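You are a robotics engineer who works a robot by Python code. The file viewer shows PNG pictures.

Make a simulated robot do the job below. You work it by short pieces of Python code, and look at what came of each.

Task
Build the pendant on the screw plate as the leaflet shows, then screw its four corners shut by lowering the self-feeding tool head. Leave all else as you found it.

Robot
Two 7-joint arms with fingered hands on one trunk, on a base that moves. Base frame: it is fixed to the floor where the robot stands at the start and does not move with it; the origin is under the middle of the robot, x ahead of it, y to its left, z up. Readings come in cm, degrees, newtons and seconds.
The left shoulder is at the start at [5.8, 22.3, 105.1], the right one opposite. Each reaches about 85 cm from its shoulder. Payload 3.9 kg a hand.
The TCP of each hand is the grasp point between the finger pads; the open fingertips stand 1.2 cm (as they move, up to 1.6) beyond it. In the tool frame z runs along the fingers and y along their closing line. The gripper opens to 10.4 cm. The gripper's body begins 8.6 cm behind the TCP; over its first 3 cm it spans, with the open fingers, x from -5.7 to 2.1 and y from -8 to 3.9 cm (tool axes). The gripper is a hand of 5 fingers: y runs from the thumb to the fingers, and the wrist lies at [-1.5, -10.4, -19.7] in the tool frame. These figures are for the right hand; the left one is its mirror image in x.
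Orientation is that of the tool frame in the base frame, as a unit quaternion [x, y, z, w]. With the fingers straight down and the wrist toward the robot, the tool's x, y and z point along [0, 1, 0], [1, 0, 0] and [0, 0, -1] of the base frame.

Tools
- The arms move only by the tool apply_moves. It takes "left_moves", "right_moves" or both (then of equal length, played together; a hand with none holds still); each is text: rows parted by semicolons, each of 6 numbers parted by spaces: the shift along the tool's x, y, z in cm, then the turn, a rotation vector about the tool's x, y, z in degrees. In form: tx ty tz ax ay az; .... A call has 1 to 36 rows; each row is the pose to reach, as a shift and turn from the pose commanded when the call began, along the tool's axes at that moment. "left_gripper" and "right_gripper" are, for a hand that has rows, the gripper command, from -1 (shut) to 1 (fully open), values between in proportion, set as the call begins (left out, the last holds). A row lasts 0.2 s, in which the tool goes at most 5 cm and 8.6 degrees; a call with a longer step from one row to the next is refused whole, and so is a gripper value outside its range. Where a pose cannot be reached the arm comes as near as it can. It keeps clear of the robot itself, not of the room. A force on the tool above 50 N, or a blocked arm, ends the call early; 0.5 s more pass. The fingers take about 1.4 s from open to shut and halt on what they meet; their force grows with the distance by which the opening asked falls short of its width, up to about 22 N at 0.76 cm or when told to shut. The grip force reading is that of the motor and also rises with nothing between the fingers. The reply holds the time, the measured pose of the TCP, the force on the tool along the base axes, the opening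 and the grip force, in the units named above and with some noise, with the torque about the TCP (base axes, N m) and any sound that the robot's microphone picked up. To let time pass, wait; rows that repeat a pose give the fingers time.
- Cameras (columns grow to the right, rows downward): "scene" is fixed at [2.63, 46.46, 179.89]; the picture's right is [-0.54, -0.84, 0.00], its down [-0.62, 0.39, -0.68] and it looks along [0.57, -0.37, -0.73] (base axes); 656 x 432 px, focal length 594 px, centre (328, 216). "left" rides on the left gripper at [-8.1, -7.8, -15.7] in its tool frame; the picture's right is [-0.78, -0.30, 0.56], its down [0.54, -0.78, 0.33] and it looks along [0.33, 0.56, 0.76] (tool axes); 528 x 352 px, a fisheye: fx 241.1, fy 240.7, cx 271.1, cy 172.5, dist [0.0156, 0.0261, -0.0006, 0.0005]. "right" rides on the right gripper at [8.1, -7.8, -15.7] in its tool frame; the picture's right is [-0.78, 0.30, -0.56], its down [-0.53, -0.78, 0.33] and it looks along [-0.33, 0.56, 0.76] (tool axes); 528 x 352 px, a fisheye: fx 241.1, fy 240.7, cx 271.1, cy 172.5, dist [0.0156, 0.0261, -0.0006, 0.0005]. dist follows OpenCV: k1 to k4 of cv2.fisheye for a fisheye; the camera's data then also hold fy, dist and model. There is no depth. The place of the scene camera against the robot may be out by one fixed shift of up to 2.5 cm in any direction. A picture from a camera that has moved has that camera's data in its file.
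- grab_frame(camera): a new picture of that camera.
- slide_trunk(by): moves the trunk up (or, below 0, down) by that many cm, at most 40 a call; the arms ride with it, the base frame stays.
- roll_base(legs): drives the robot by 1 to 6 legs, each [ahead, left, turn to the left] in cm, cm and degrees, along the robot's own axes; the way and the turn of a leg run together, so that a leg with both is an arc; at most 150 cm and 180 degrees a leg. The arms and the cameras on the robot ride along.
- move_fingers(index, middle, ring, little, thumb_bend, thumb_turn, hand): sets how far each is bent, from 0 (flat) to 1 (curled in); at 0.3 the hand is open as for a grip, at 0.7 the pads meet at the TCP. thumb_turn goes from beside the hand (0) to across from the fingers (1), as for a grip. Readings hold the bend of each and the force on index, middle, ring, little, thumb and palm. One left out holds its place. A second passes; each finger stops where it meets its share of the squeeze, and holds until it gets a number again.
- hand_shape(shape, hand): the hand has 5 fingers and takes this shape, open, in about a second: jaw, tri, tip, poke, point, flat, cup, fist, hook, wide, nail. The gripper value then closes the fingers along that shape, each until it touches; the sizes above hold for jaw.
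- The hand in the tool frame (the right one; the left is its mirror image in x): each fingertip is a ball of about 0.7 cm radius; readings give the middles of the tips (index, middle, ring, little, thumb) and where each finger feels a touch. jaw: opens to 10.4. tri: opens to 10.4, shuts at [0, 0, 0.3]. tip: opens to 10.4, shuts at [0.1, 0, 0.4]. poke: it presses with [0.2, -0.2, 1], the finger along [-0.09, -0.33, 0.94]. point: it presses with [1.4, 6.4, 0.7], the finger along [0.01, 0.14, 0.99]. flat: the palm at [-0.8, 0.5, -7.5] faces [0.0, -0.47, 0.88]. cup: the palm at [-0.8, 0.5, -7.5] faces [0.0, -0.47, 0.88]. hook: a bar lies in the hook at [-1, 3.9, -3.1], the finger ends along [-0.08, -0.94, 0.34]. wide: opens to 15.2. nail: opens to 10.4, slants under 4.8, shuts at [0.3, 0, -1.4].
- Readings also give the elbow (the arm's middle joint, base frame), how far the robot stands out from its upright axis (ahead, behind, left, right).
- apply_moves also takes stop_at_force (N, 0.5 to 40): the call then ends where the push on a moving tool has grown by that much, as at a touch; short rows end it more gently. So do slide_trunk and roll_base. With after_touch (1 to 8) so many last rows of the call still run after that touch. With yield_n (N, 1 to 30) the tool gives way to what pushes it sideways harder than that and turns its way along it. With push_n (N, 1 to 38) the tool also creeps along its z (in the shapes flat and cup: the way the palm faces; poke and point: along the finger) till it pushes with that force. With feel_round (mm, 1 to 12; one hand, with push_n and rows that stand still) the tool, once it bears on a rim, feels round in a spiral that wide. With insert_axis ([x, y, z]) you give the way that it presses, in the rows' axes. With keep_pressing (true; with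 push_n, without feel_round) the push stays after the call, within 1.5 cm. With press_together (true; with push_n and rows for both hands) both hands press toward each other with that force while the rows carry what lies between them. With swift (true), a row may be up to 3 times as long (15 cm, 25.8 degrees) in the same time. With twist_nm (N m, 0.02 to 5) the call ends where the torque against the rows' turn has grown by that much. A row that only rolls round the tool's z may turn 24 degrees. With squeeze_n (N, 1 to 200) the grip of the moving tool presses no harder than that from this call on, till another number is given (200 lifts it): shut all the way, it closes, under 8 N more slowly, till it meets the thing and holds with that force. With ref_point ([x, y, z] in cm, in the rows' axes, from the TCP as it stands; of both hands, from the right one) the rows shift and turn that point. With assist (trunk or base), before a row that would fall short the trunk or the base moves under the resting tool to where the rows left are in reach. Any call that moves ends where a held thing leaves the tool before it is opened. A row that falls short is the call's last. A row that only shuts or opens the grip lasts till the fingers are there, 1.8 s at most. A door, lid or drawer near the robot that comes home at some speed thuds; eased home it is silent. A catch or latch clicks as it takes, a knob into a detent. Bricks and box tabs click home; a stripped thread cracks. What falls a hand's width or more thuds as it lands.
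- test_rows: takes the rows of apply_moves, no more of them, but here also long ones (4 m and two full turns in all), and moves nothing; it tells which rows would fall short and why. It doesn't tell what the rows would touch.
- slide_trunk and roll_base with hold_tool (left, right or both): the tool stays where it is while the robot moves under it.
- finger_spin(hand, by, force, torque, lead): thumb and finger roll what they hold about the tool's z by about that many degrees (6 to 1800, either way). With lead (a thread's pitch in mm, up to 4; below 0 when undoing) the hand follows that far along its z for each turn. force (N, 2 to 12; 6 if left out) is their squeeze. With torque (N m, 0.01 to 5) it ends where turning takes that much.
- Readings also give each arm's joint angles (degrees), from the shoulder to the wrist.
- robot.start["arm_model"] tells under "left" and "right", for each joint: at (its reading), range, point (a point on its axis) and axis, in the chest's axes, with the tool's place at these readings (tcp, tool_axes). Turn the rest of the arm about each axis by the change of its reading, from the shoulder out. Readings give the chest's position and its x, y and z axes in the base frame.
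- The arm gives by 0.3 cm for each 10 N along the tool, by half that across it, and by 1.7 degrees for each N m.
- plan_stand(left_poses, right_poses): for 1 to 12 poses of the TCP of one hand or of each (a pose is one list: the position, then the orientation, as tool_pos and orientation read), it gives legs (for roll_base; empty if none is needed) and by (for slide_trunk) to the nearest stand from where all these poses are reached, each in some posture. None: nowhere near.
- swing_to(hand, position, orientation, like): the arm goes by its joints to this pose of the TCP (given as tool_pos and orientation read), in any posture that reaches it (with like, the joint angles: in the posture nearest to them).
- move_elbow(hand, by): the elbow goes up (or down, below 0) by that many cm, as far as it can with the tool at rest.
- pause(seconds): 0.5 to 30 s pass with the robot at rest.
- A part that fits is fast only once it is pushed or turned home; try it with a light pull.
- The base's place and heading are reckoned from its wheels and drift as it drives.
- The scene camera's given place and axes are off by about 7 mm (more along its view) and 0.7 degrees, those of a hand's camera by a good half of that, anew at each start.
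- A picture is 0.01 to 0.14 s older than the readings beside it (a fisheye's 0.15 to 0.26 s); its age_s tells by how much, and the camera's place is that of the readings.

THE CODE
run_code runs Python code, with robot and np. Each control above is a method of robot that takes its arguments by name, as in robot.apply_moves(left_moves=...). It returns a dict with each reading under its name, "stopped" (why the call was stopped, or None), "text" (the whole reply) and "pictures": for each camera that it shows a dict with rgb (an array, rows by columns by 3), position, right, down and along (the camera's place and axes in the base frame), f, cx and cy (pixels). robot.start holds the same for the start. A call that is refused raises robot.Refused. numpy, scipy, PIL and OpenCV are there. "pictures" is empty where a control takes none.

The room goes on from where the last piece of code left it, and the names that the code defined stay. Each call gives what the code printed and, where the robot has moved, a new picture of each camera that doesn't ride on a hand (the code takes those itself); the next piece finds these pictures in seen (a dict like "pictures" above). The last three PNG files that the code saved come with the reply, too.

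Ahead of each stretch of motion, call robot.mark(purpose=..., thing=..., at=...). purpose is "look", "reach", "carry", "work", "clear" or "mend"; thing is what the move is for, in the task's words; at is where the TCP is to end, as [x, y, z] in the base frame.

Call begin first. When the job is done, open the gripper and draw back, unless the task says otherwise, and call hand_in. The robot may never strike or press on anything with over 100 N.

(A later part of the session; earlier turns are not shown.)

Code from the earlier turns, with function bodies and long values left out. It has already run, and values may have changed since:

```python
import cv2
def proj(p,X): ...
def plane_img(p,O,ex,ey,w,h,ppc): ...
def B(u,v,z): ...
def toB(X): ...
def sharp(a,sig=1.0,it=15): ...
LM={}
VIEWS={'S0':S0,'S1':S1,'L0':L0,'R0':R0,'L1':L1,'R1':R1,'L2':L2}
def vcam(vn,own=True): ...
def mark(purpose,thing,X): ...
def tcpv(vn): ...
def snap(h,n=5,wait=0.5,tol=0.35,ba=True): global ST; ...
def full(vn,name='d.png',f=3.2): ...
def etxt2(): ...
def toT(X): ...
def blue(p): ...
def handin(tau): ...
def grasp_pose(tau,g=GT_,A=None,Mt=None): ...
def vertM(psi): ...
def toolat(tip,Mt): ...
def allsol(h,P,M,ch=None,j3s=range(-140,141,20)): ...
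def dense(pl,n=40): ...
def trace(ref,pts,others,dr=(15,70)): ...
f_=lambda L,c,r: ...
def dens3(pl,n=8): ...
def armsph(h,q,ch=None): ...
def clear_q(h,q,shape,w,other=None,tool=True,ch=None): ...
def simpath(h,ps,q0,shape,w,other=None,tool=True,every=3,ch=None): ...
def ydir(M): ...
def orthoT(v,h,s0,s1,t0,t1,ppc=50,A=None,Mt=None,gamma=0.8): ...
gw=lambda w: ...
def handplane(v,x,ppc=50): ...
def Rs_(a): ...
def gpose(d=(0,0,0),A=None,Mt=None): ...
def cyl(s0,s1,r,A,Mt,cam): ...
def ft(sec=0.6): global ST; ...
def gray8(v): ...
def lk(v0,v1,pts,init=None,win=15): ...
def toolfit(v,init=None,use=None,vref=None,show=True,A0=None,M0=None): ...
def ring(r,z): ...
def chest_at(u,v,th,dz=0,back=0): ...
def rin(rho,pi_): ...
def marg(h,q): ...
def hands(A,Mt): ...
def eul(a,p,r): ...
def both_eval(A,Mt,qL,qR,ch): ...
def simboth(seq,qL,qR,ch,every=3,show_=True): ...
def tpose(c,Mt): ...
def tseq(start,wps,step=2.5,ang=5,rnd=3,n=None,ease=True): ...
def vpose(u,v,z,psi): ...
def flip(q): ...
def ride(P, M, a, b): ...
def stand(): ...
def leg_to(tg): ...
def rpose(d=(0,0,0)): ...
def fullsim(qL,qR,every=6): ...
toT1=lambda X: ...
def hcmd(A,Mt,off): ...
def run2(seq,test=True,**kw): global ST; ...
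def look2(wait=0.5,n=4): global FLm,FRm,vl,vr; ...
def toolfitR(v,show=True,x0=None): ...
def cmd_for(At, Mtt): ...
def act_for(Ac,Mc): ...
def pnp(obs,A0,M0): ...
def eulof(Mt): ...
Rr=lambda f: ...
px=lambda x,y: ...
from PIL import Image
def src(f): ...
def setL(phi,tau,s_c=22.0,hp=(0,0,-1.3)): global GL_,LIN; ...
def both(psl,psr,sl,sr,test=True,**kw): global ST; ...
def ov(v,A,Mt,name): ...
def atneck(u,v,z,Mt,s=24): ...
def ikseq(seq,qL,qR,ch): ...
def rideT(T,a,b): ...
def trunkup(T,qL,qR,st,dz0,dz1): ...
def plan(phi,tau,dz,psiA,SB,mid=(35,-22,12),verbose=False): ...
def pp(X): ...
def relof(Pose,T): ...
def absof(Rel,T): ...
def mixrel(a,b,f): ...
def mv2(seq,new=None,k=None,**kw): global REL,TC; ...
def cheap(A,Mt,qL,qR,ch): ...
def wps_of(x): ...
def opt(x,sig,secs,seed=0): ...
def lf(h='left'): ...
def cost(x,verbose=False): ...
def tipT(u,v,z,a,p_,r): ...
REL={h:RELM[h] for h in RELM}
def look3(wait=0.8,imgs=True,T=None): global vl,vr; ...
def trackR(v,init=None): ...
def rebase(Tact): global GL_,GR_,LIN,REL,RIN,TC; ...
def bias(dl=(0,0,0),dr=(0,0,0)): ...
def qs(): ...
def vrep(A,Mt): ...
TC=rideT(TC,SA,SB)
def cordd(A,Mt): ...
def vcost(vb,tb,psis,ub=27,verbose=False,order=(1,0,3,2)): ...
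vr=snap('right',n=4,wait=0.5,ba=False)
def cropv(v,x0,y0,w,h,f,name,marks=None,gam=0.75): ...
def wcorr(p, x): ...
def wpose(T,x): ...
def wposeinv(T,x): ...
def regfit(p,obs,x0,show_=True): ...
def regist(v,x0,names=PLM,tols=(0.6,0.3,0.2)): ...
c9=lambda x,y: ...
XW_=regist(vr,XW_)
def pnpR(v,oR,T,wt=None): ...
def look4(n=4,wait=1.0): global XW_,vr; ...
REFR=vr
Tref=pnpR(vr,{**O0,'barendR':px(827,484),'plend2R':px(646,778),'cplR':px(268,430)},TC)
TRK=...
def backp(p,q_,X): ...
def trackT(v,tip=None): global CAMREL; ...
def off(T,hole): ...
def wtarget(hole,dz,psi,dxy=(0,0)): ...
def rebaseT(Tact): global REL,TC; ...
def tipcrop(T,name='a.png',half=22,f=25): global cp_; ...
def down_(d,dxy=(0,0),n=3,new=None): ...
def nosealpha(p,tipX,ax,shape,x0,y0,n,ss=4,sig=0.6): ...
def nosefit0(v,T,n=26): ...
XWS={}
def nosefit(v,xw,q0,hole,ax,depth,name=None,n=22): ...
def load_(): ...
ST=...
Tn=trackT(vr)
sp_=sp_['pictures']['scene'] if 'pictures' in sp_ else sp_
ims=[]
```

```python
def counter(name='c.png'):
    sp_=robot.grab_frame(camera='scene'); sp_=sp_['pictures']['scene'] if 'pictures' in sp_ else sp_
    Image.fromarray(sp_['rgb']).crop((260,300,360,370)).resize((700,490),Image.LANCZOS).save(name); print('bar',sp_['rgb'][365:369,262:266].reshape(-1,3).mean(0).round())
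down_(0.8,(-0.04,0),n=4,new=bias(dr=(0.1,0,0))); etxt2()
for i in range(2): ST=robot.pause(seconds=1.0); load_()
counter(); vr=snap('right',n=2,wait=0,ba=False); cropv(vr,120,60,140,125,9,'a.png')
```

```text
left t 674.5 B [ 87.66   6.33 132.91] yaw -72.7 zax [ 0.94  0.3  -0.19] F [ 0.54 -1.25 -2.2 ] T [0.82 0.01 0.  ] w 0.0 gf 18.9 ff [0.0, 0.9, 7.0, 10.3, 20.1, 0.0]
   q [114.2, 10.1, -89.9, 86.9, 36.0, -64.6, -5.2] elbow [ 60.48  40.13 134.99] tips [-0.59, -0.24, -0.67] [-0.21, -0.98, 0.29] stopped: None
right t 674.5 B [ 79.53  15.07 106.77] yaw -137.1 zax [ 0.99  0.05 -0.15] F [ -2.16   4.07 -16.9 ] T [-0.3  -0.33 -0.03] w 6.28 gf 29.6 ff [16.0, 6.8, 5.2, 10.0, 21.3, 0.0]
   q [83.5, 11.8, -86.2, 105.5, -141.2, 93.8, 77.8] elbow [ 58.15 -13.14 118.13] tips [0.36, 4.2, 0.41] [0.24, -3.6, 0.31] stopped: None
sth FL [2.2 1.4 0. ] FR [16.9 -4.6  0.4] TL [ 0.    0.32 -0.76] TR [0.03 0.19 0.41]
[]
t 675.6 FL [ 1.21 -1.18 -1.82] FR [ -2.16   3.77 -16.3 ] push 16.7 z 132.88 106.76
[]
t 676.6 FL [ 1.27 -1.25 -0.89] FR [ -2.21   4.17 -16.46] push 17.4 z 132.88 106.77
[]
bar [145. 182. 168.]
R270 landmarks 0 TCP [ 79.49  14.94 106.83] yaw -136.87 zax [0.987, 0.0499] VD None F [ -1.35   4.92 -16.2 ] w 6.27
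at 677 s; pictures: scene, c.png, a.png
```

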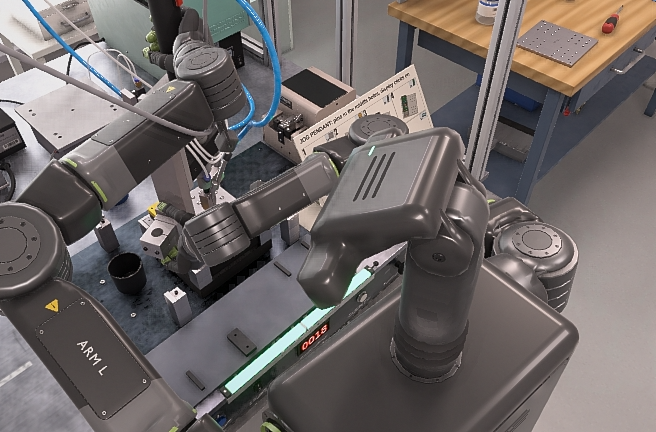

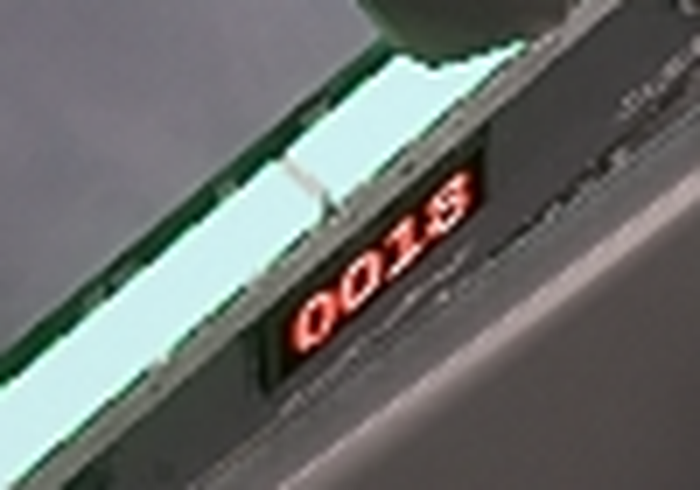

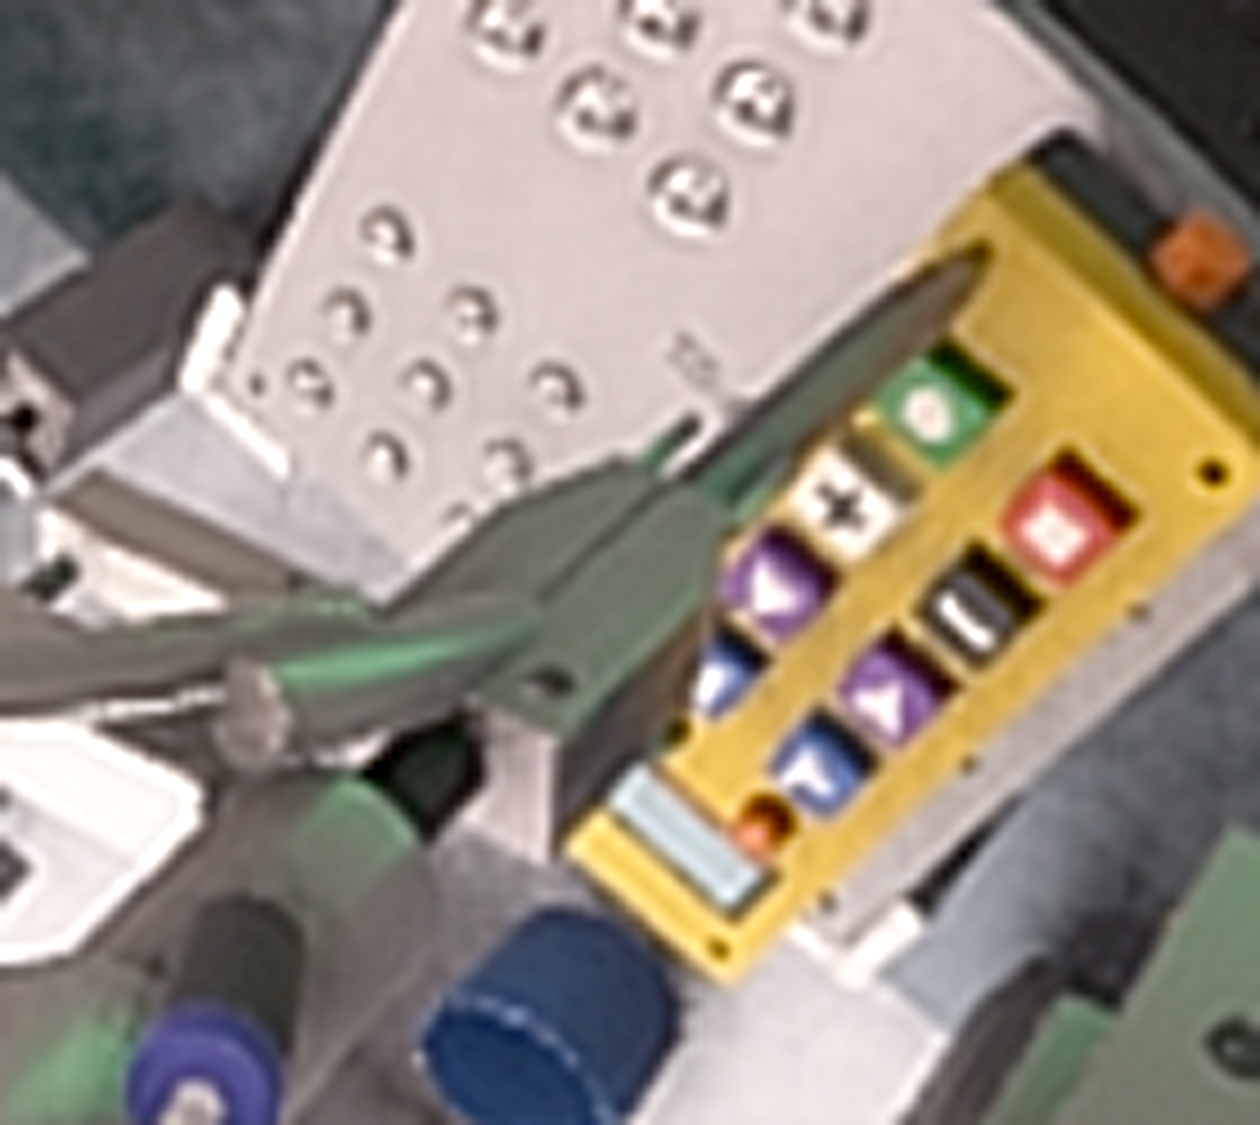

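```python
down_(0.7,(0,0),n=4,new=bias(dr=(0.35,0,0))); etxt2()
for i in range(2): ST=robot.pause(seconds=1.0); load_()
counter(); vr=snap('right',n=2,wait=0,ba=False); cropv(vr,120,60,140,125,9,'a.png')
```

```text
left t 677.8 B [ 87.46   6.7  132.71] yaw -72.8 zax [ 0.94  0.29 -0.2 ] F [0.32 2.8  8.9 ] T [ 0.64  0.35 -0.21] w 0.0 gf 21.4 ff [0.1, 0.6, 5.7, 10.3, 25.1, 0.0]
   q [113.5, 10.6, -89.7, 87.0, 35.7, -64.0, -5.0] elbow [ 60.49  40.13 134.93] tips [-0.67, -0.27, -0.78] [-0.24, -1.09, 0.31] stopped: None
right t 677.8 B [ 79.43  15.19 106.34] yaw -136.7 zax [ 0.99  0.05 -0.15] F [-3.02  3.45 -3.8 ] T [-0.22 -0.17 -0.17] w 6.23 gf 25.5 ff [11.4, 5.0, 3.4, 7.2, 23.9, 0.0]
   q [82.7, 11.9, -86.6, 105.0, -142.3, 93.0, 78.1] elbow [ 58.08 -13.1  117.57] tips [0.44, 3.83, 0.44] [0.17, -3.88, 0.29] stopped: None
sth FL [-8.9 -2.4 -1.4] FR [ 3.8 -4.4  1.4] TL [ 0.21 -0.06 -0.73] TR [0.17 0.06 0.27]
[]
t 678.8 FL [0.05 2.43 9.59] FR [-3.39  4.05 -3.63] push 40.8 z 132.67 106.32
[]
t 679.8 FL [0.39 2.31 9.18] FR [-2.97  4.23 -4.05] push 39.9 z 132.67 106.32
[]
bar [145. 182. 168.]
R271 landmarks 1 TCP [ 79.57  15.12 106.3 ] yaw -136.69 zax [0.9882, 0.0495] VD None F [-3.76  5.15 -4.  ] w 6.23
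at 680 s; pictures: scene, c.png, a.png
```

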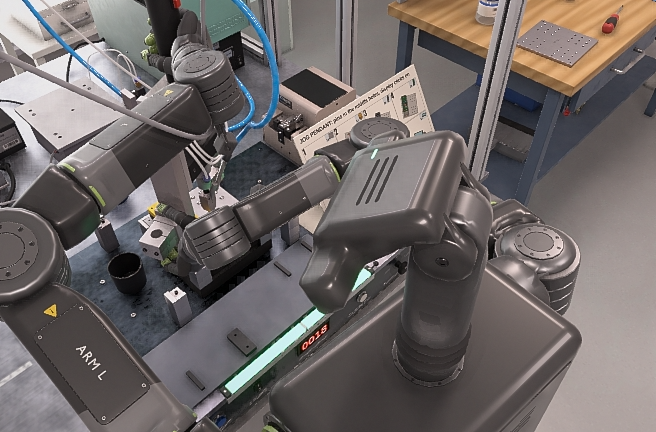

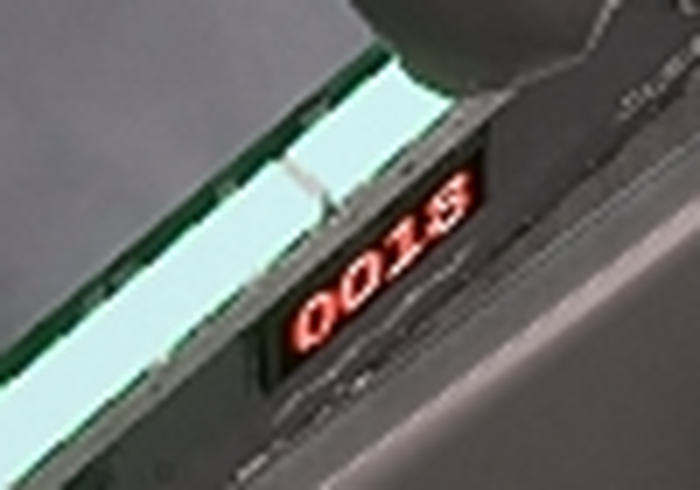

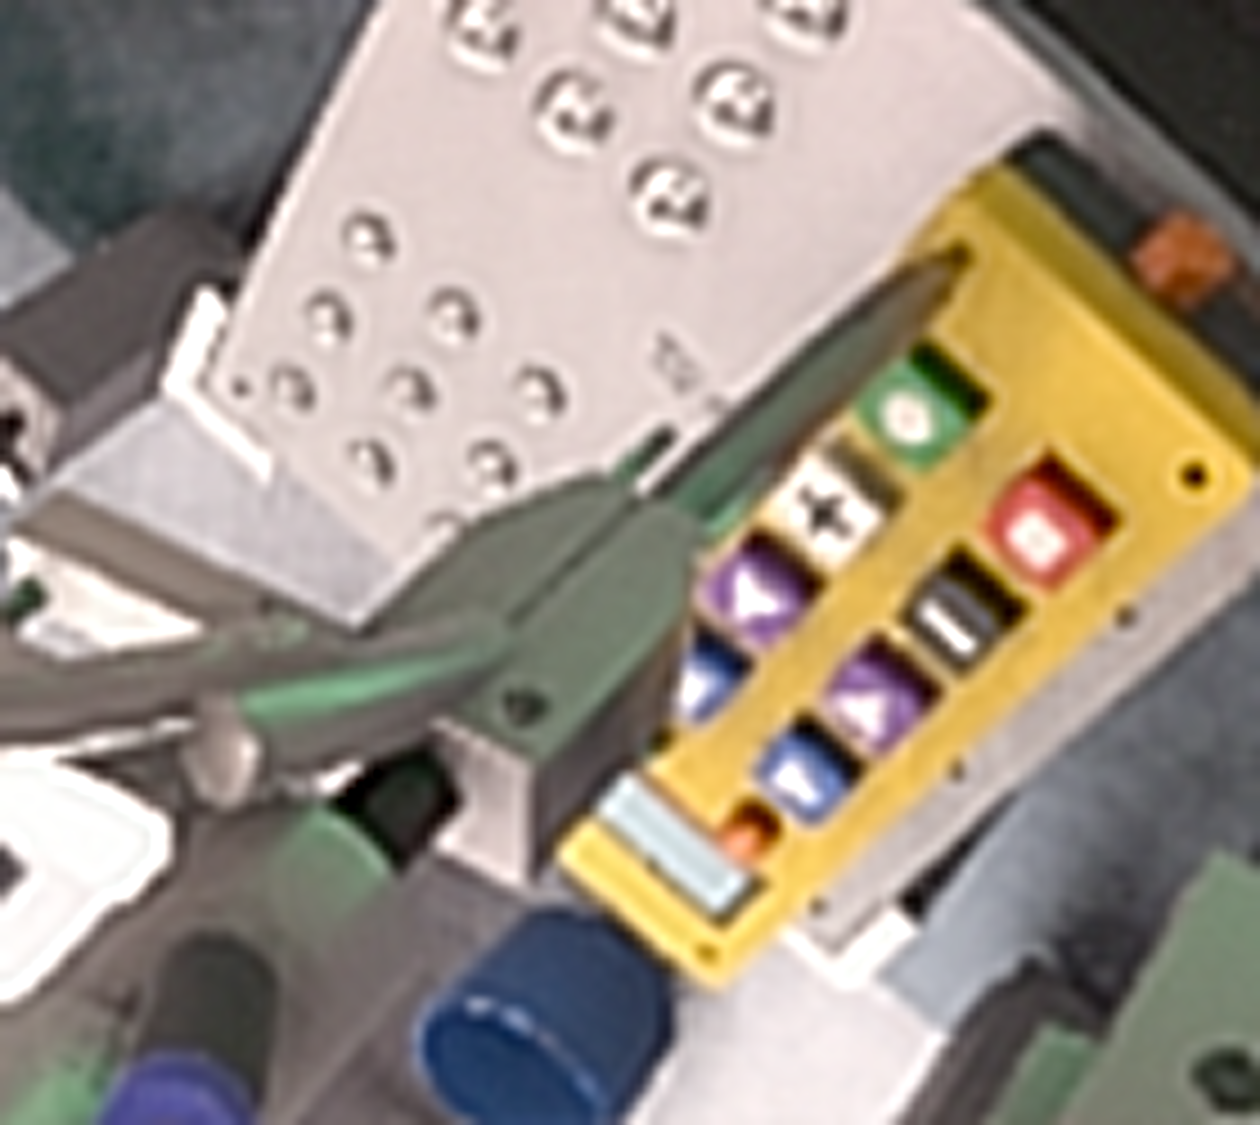

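```python
Tt=(TC[0]+B(0.1,0,4.0),TC[1]); mark('clear','tool head',absof(REL['left'],Tt)[0])
mv2(tseq(TC,[Tt],step=0.6),bias(dr=(-0.6,0,0)),k=3); etxt2()
look4(n=4,wait=0.8); counter()
TRK.pop('nhR',None); TRK.pop('bit',None); CAMREL=relof(tcpv(REFR),Tref)
Tn=trackT(vr); off(Tn,'NR'); tipcrop(Tn,half=28,f=20); full(vr,'b.png')
```

```text
left t 682.1 B [ 87.95   6.12 135.66] yaw -72.4 zax [ 0.93  0.3  -0.19] F [ 3.13 -4.29 -7.3 ] T [ 0.93 -0.06  0.2 ] w 0.0 gf 19.5 ff [0.1, 0.6, 6.6, 12.3, 18.6, 0.0]
   q [117.3, 9.1, -88.7, 83.5, 40.6, -64.1, -8.9] elbow [ 59.51  39.69 136.85] tips [-0.67, -0.27, -0.78] [-0.24, -1.09, 0.31] stopped: None
right t 682.1 B [ 79.56  15.25 109.7 ] yaw -138.0 zax [ 0.99  0.05 -0.16] F [ -3.18   5.43 -27.2 ] T [-0.31 -0.41 -0.11] w 6.28 gf 32.7 ff [19.5, 8.3, 6.3, 11.6, 18.0, 0.0]
   q [86.3, 11.3, -83.2, 105.7, -137.5, 96.5, 76.4] elbow [ 58.28 -12.83 119.64] tips [0.36, 4.2, 0.28] [0.26, -3.66, 0.21] stopped: None
sth FL [ 7.3  5.2 -1.1] FR [27.2 -6.3  0.8] TL [-0.2   0.42 -0.83] TR [0.11 0.26 0.45]
[]
R272 landmarks 0 TCP [ 79.6   15.16 109.77] yaw -138.03 zax [0.986, 0.0505] VD None F [ -3.35   5.16 -27.  ] w 6.28
sth FL [ 7.4  5.3 -1.4] FR [27.6 -5.7  1.8] total [ -0.37   0.07 -34.98] ffL [0.2, 0.4, 6.5, 12.4, 18.6, 0.0] ffR [19.5, 8.4, 6.3, 11.7, 17.9, 0.0]
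[]
reg {'covA': 0.21, 'covB': 0.08, 'covC': 0.25, 'cNL': 0.17, 'cNR': 0.08, 'cFR': 0.04, 'cFL': 0.23} x [-0.14  0.42 -0.06] [-0.03  0.09  0.14]
bar [151. 108. 180.]
trk res [ 0.2  2.5  6.4 18.1  5.3] d [ 0.15 -0.89 -0.55] [-18.35  -3.54  -4.17]
NR tip-hole [0.29 2.56 1.07] tilt(u,v of top, deg) [ 5.14 -1.61] psi 221.8
crop origin 218 69 f 20 pred tip [246.69  97.02]
at 683 s; pictures: scene, c.png, a.png, b.png
```

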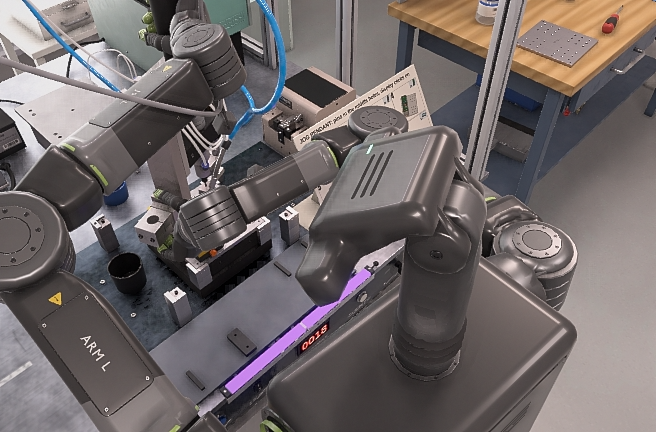

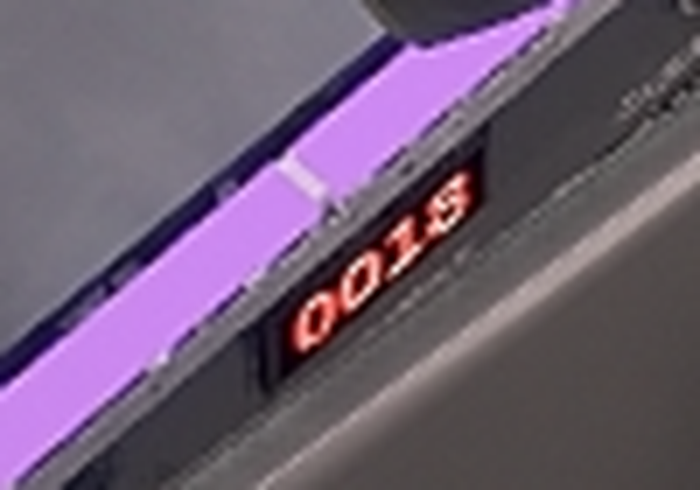

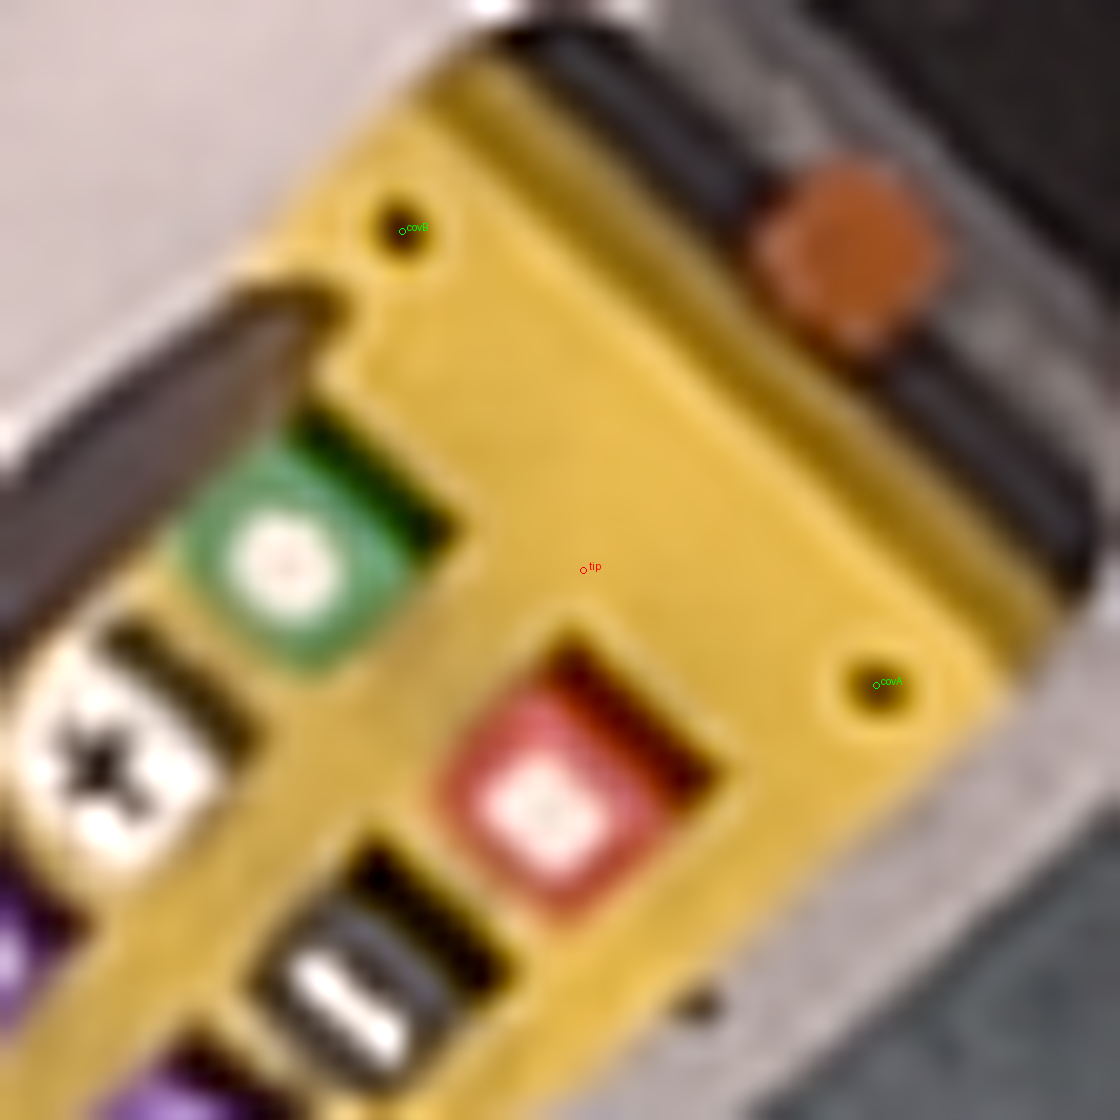

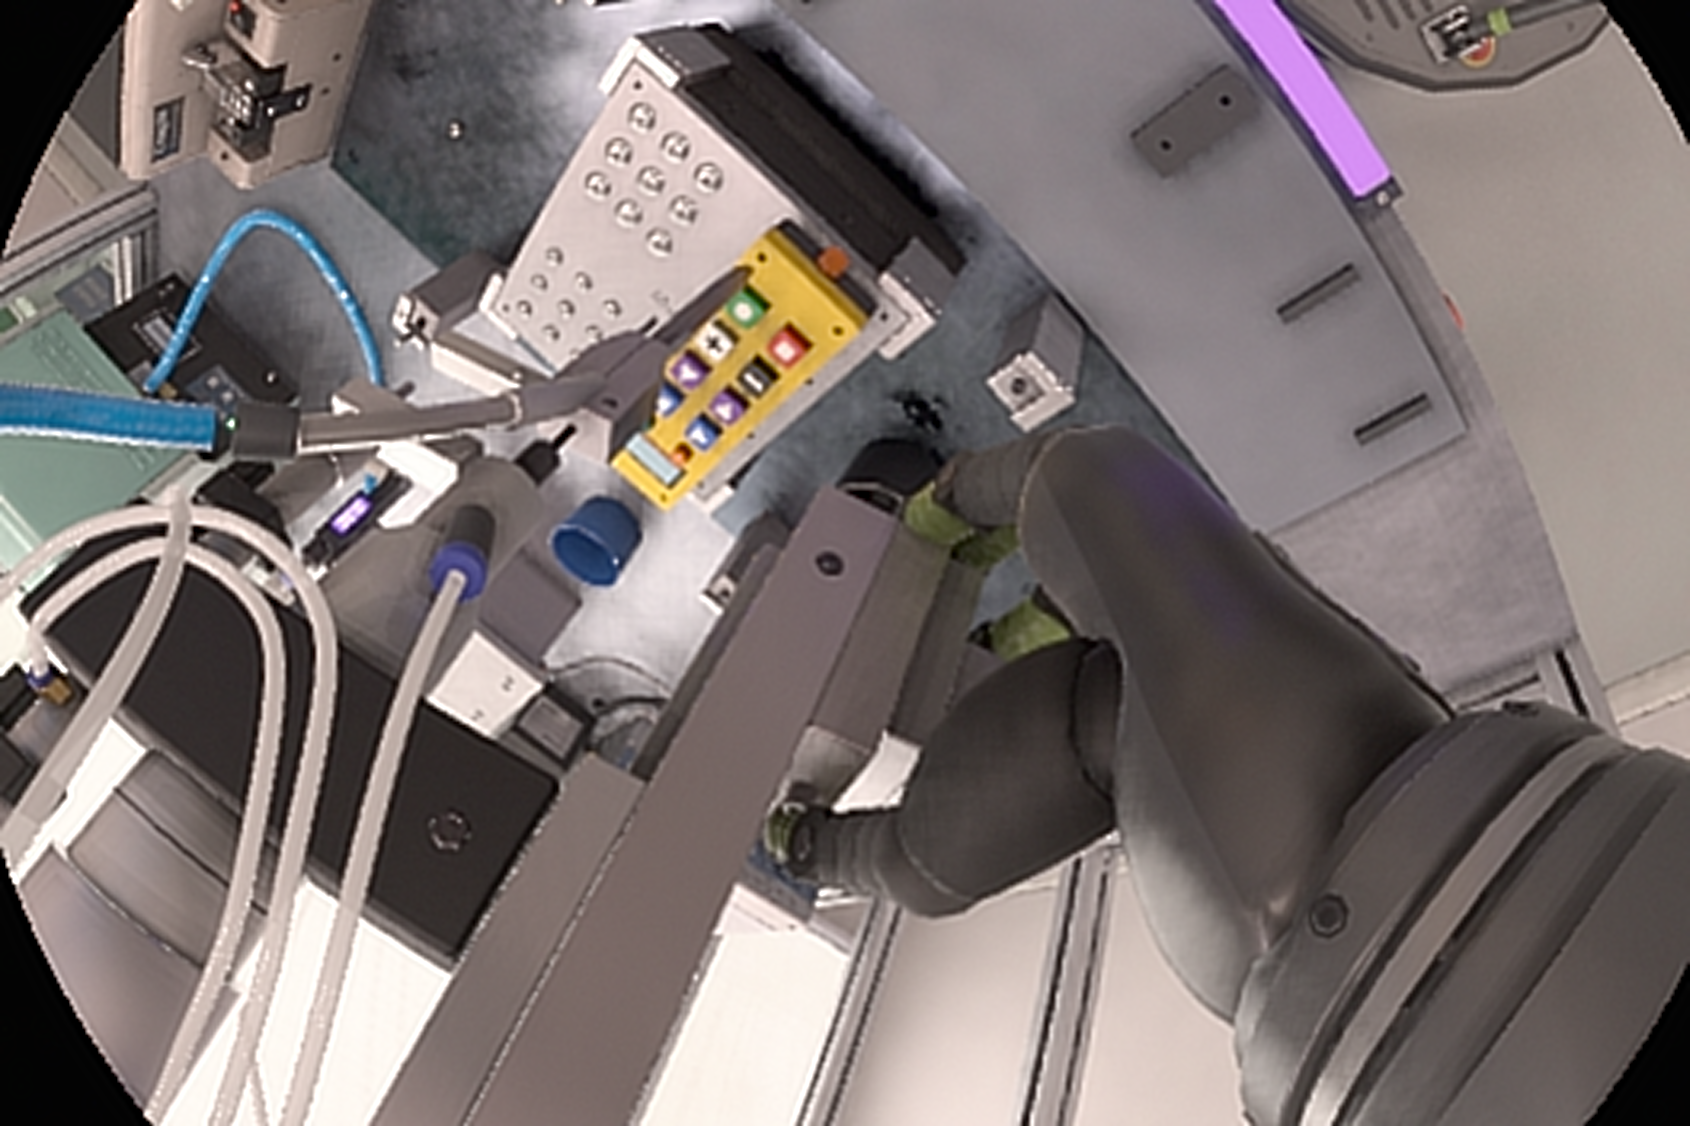

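```python
CAMREL=relof(tcpv(REFR),Tref); XWS[vr]=XW_.copy(); XWS['R264']=regist('R264',XW_)
ims=[]
for v in ('R264','R266',vr):
    pw=wcorr(vcam(v),XWS[v]); row=[]
    for k_ in ('covA','covB','covC'):
        a=plane_img(pw,LM[k_]['X']+B(0.7,0.7,0),B(0,-1,0),B(-1,0,0),1.4,1.4,200); row.append(a); L_=a@[0.3,0.59,0.11]; yy,xx=np.mgrid[:280,:280]; rr=np.hypot(xx-140,yy-140)/200
        bg=np.median(L_[(rr>0.42)&(rr<0.52)]); print(v,k_,'dark area mm2',round(float(((bg-L_)[rr<0.42]).sum()/bg/400),2),'min',round(float(L_[rr<0.3].min()/bg),2),end=' | ')
    ims.append(np.hstack(row)); print()
Image.fromarray(np.clip(np.vstack(ims)*1.2,0,255).astype(np.uint8)).save('a.png')
cropv(vr,20,60,110,130,10,'b.png')
Image.fromarray(seen['scene']['rgb']).crop((400,150,520,290)).resize((1080,1260),Image.LANCZOS).save('c.png')
```

```text
reg {'covA': 0.07, 'covB': 0.1, 'covC': 0.03, 'cNR': 0.05, 'cFR': 0.01} x [-0.08  0.52  0.07] [-0.14  0.06  0.2 ]
R264 covA dark area mm2 8.15 min 0.42 | R264 covB dark area mm2 9.92 min 0.32 | R264 covC dark area mm2 5.27 min 0.72 | 
R266 covA dark area mm2 9.39 min 0.41 | R266 covB dark area mm2 8.61 min 0.41 | R266 covC dark area mm2 7.17 min 0.63 | 
R272 covA dark area mm2 9.0 min 0.44 | R272 covB dark area mm2 9.3 min 0.36 | R272 covC dark area mm2 5.49 min 0.73 |
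at 683 s; pictures: a.png, b.png, c.png
```

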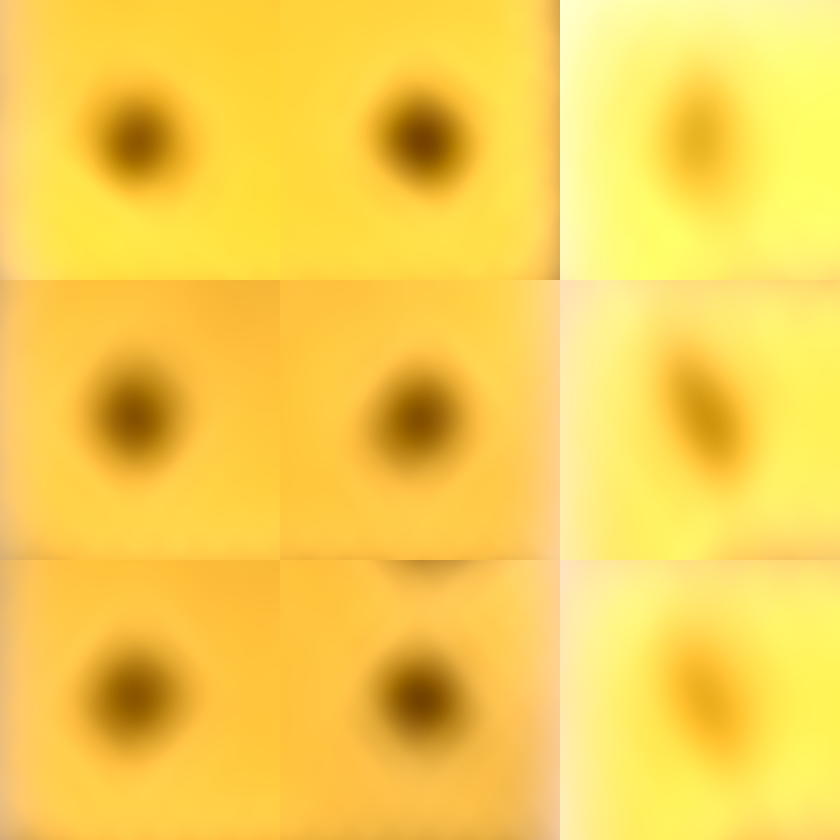

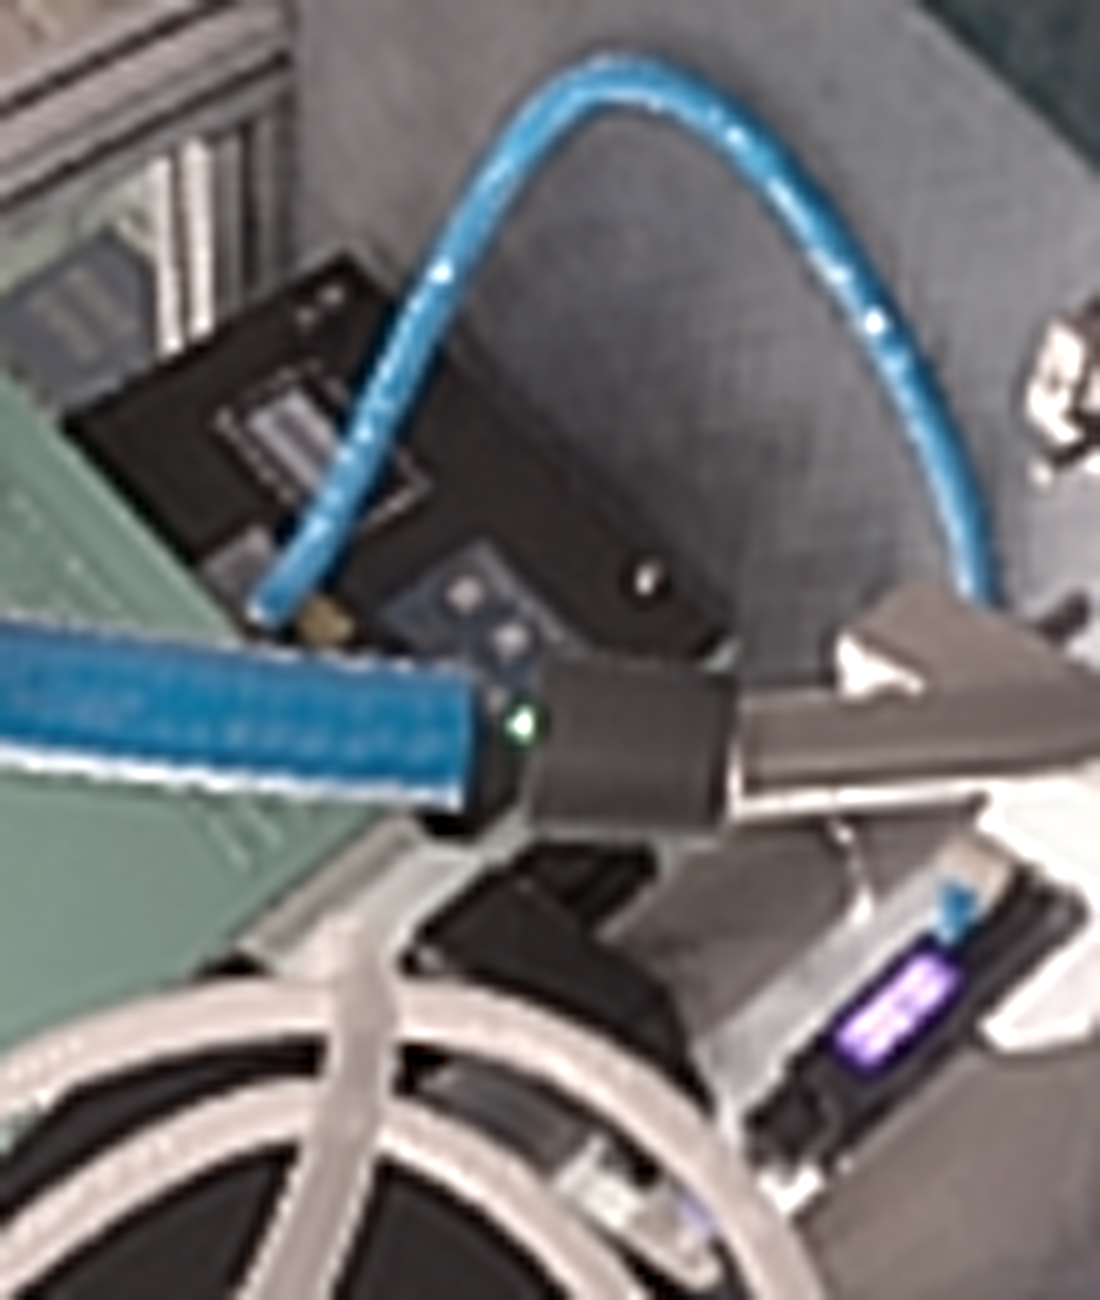

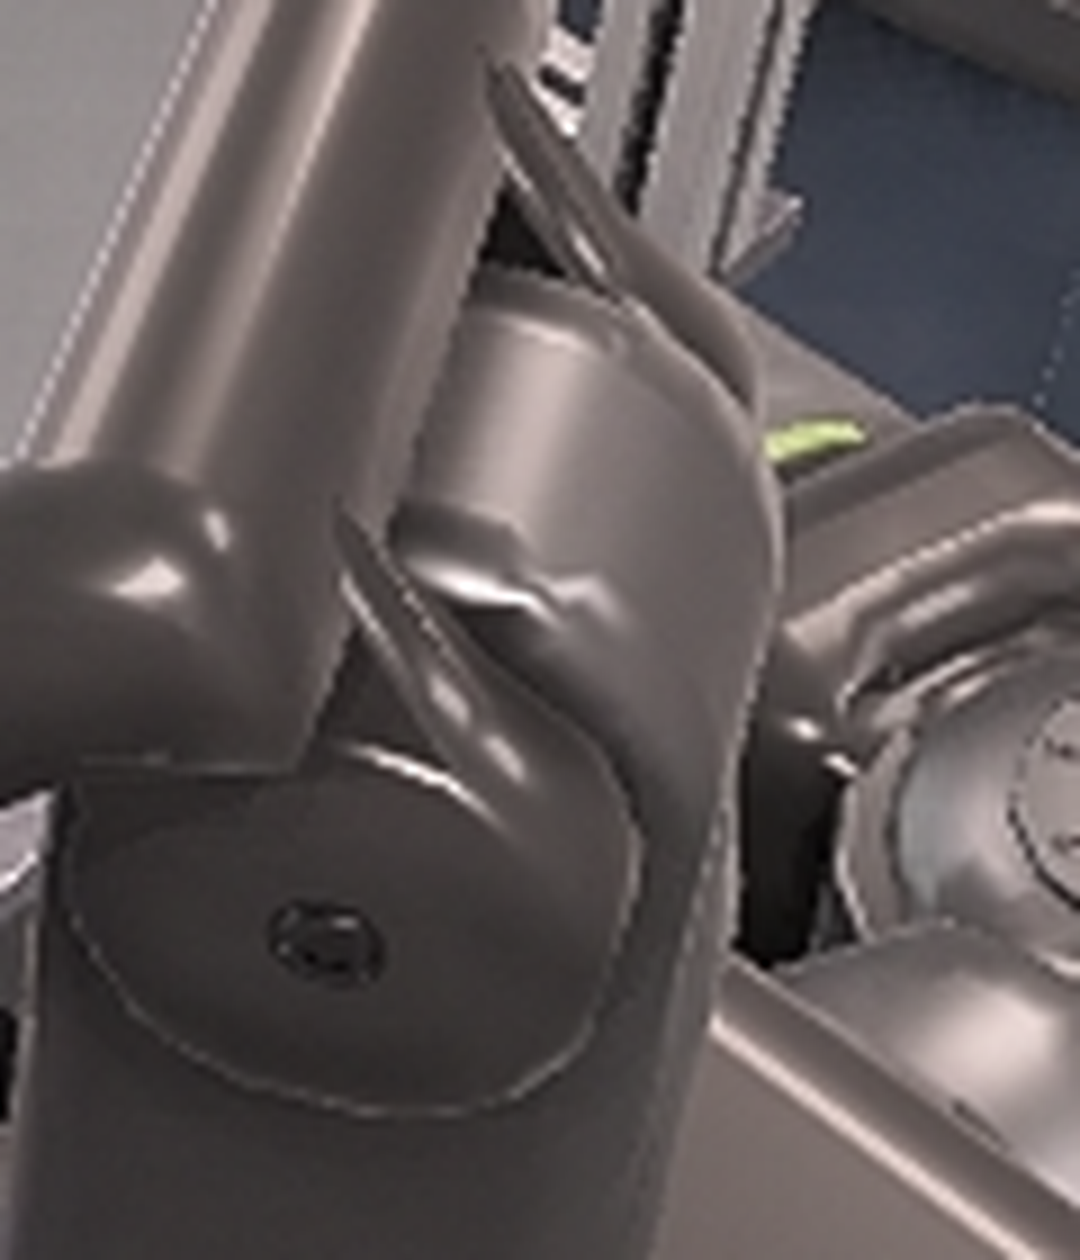

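```python
def bestfor(X,nrm,k=6,names=None):
    out=[]
    for v in (names or VIEWS):
        try: p=vcam(v)
        except Exception: continue
        d=p['position']-X; D=np.linalg.norm(d); c=d@nrm/D
        if c<0.15 or (-d)@np.array(p['along'])/D<0.3: continue
        uv=proj(p,X); H,W=p['rgb'].shape[:2]
        if not(8<uv[0]<W-8 and 8<uv[1]<H-8): continue
        if 'dist' in p and np.hypot(uv[0]-p['cx'],uv[1]-p['cy'])>262: continue
        out.append((round(float(p['f']*np.sqrt(c)/D),1),v,np.round(uv).astype(int).tolist()))
    return sorted(out,reverse=True)[:k]
for v_ in (-45,-30,-15,0,15,36,52): print(v_,bestfor(B(60.5,v_,73),B(-1,0,0)))
S=Image.open('cur_scene.png'); S.crop((700,330,1000,600)).resize((1350,1215),Image.LANCZOS).save('a.png')
ims=[cv2.resize(vcam(v)['rgbf'][y-14:y+14,x-16:x+16],None,fx=14,fy=14,interpolation=cv2.INTER_CUBIC) for v,x,y in (('R266',110,159),('R269',104,164),('R272',109,160))]
Image.fromarray(np.clip(np.hstack(ims),0,255).astype(np.uint8)).save('b.png')
Image.fromarray(robot.start['pictures']['scene']['rgb']).resize((1640,1080),Image.LANCZOS).save('c.png')
```

```text
-45 [(2.3, 'S3', [449, 225]), (2.3, 'S2', [449, 225]), (2.3, 'S1', [449, 225]), (2.3, 'S0', [449, 225]), (2.0, 'R0', [291, 232])]
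-30 [(2.5, 'S3', [410, 259]), (2.5, 'S2', [410, 259]), (2.5, 'S1', [410, 259]), (2.5, 'S0', [410, 259]), (2.5, 'R0', [236, 216])]
-15 [(2.8, 'R0', [168, 193]), (2.8, 'L120', [394, 77]), (2.7, 'S3', [367, 297]), (2.7, 'S2', [367, 297]), (2.7, 'S1', [367, 297]), (2.7, 'S0', [367, 297])]
0 [(4.0, 'L120', [384, 177]), (3.2, 'L0', [426, 114]), (2.9, 'S3', [318, 340]), (2.9, 'S2', [318, 340]), (2.9, 'S1', [318, 340]), (2.9, 'S0', [318, 340])]
15 [(4.3, 'L120', [352, 313]), (3.6, 'L0', [366, 176]), (3.1, 'S3', [264, 387]), (3.1, 'S2', [264, 387]), (3.1, 'S1', [264, 387]), (3.1, 'S0', [264, 387])]
36 [(3.2, 'L0', [276, 256])]
52 [(2.4, 'L0', [222, 298])]
at 683 s; pictures: a.png, b.png, c.png
```

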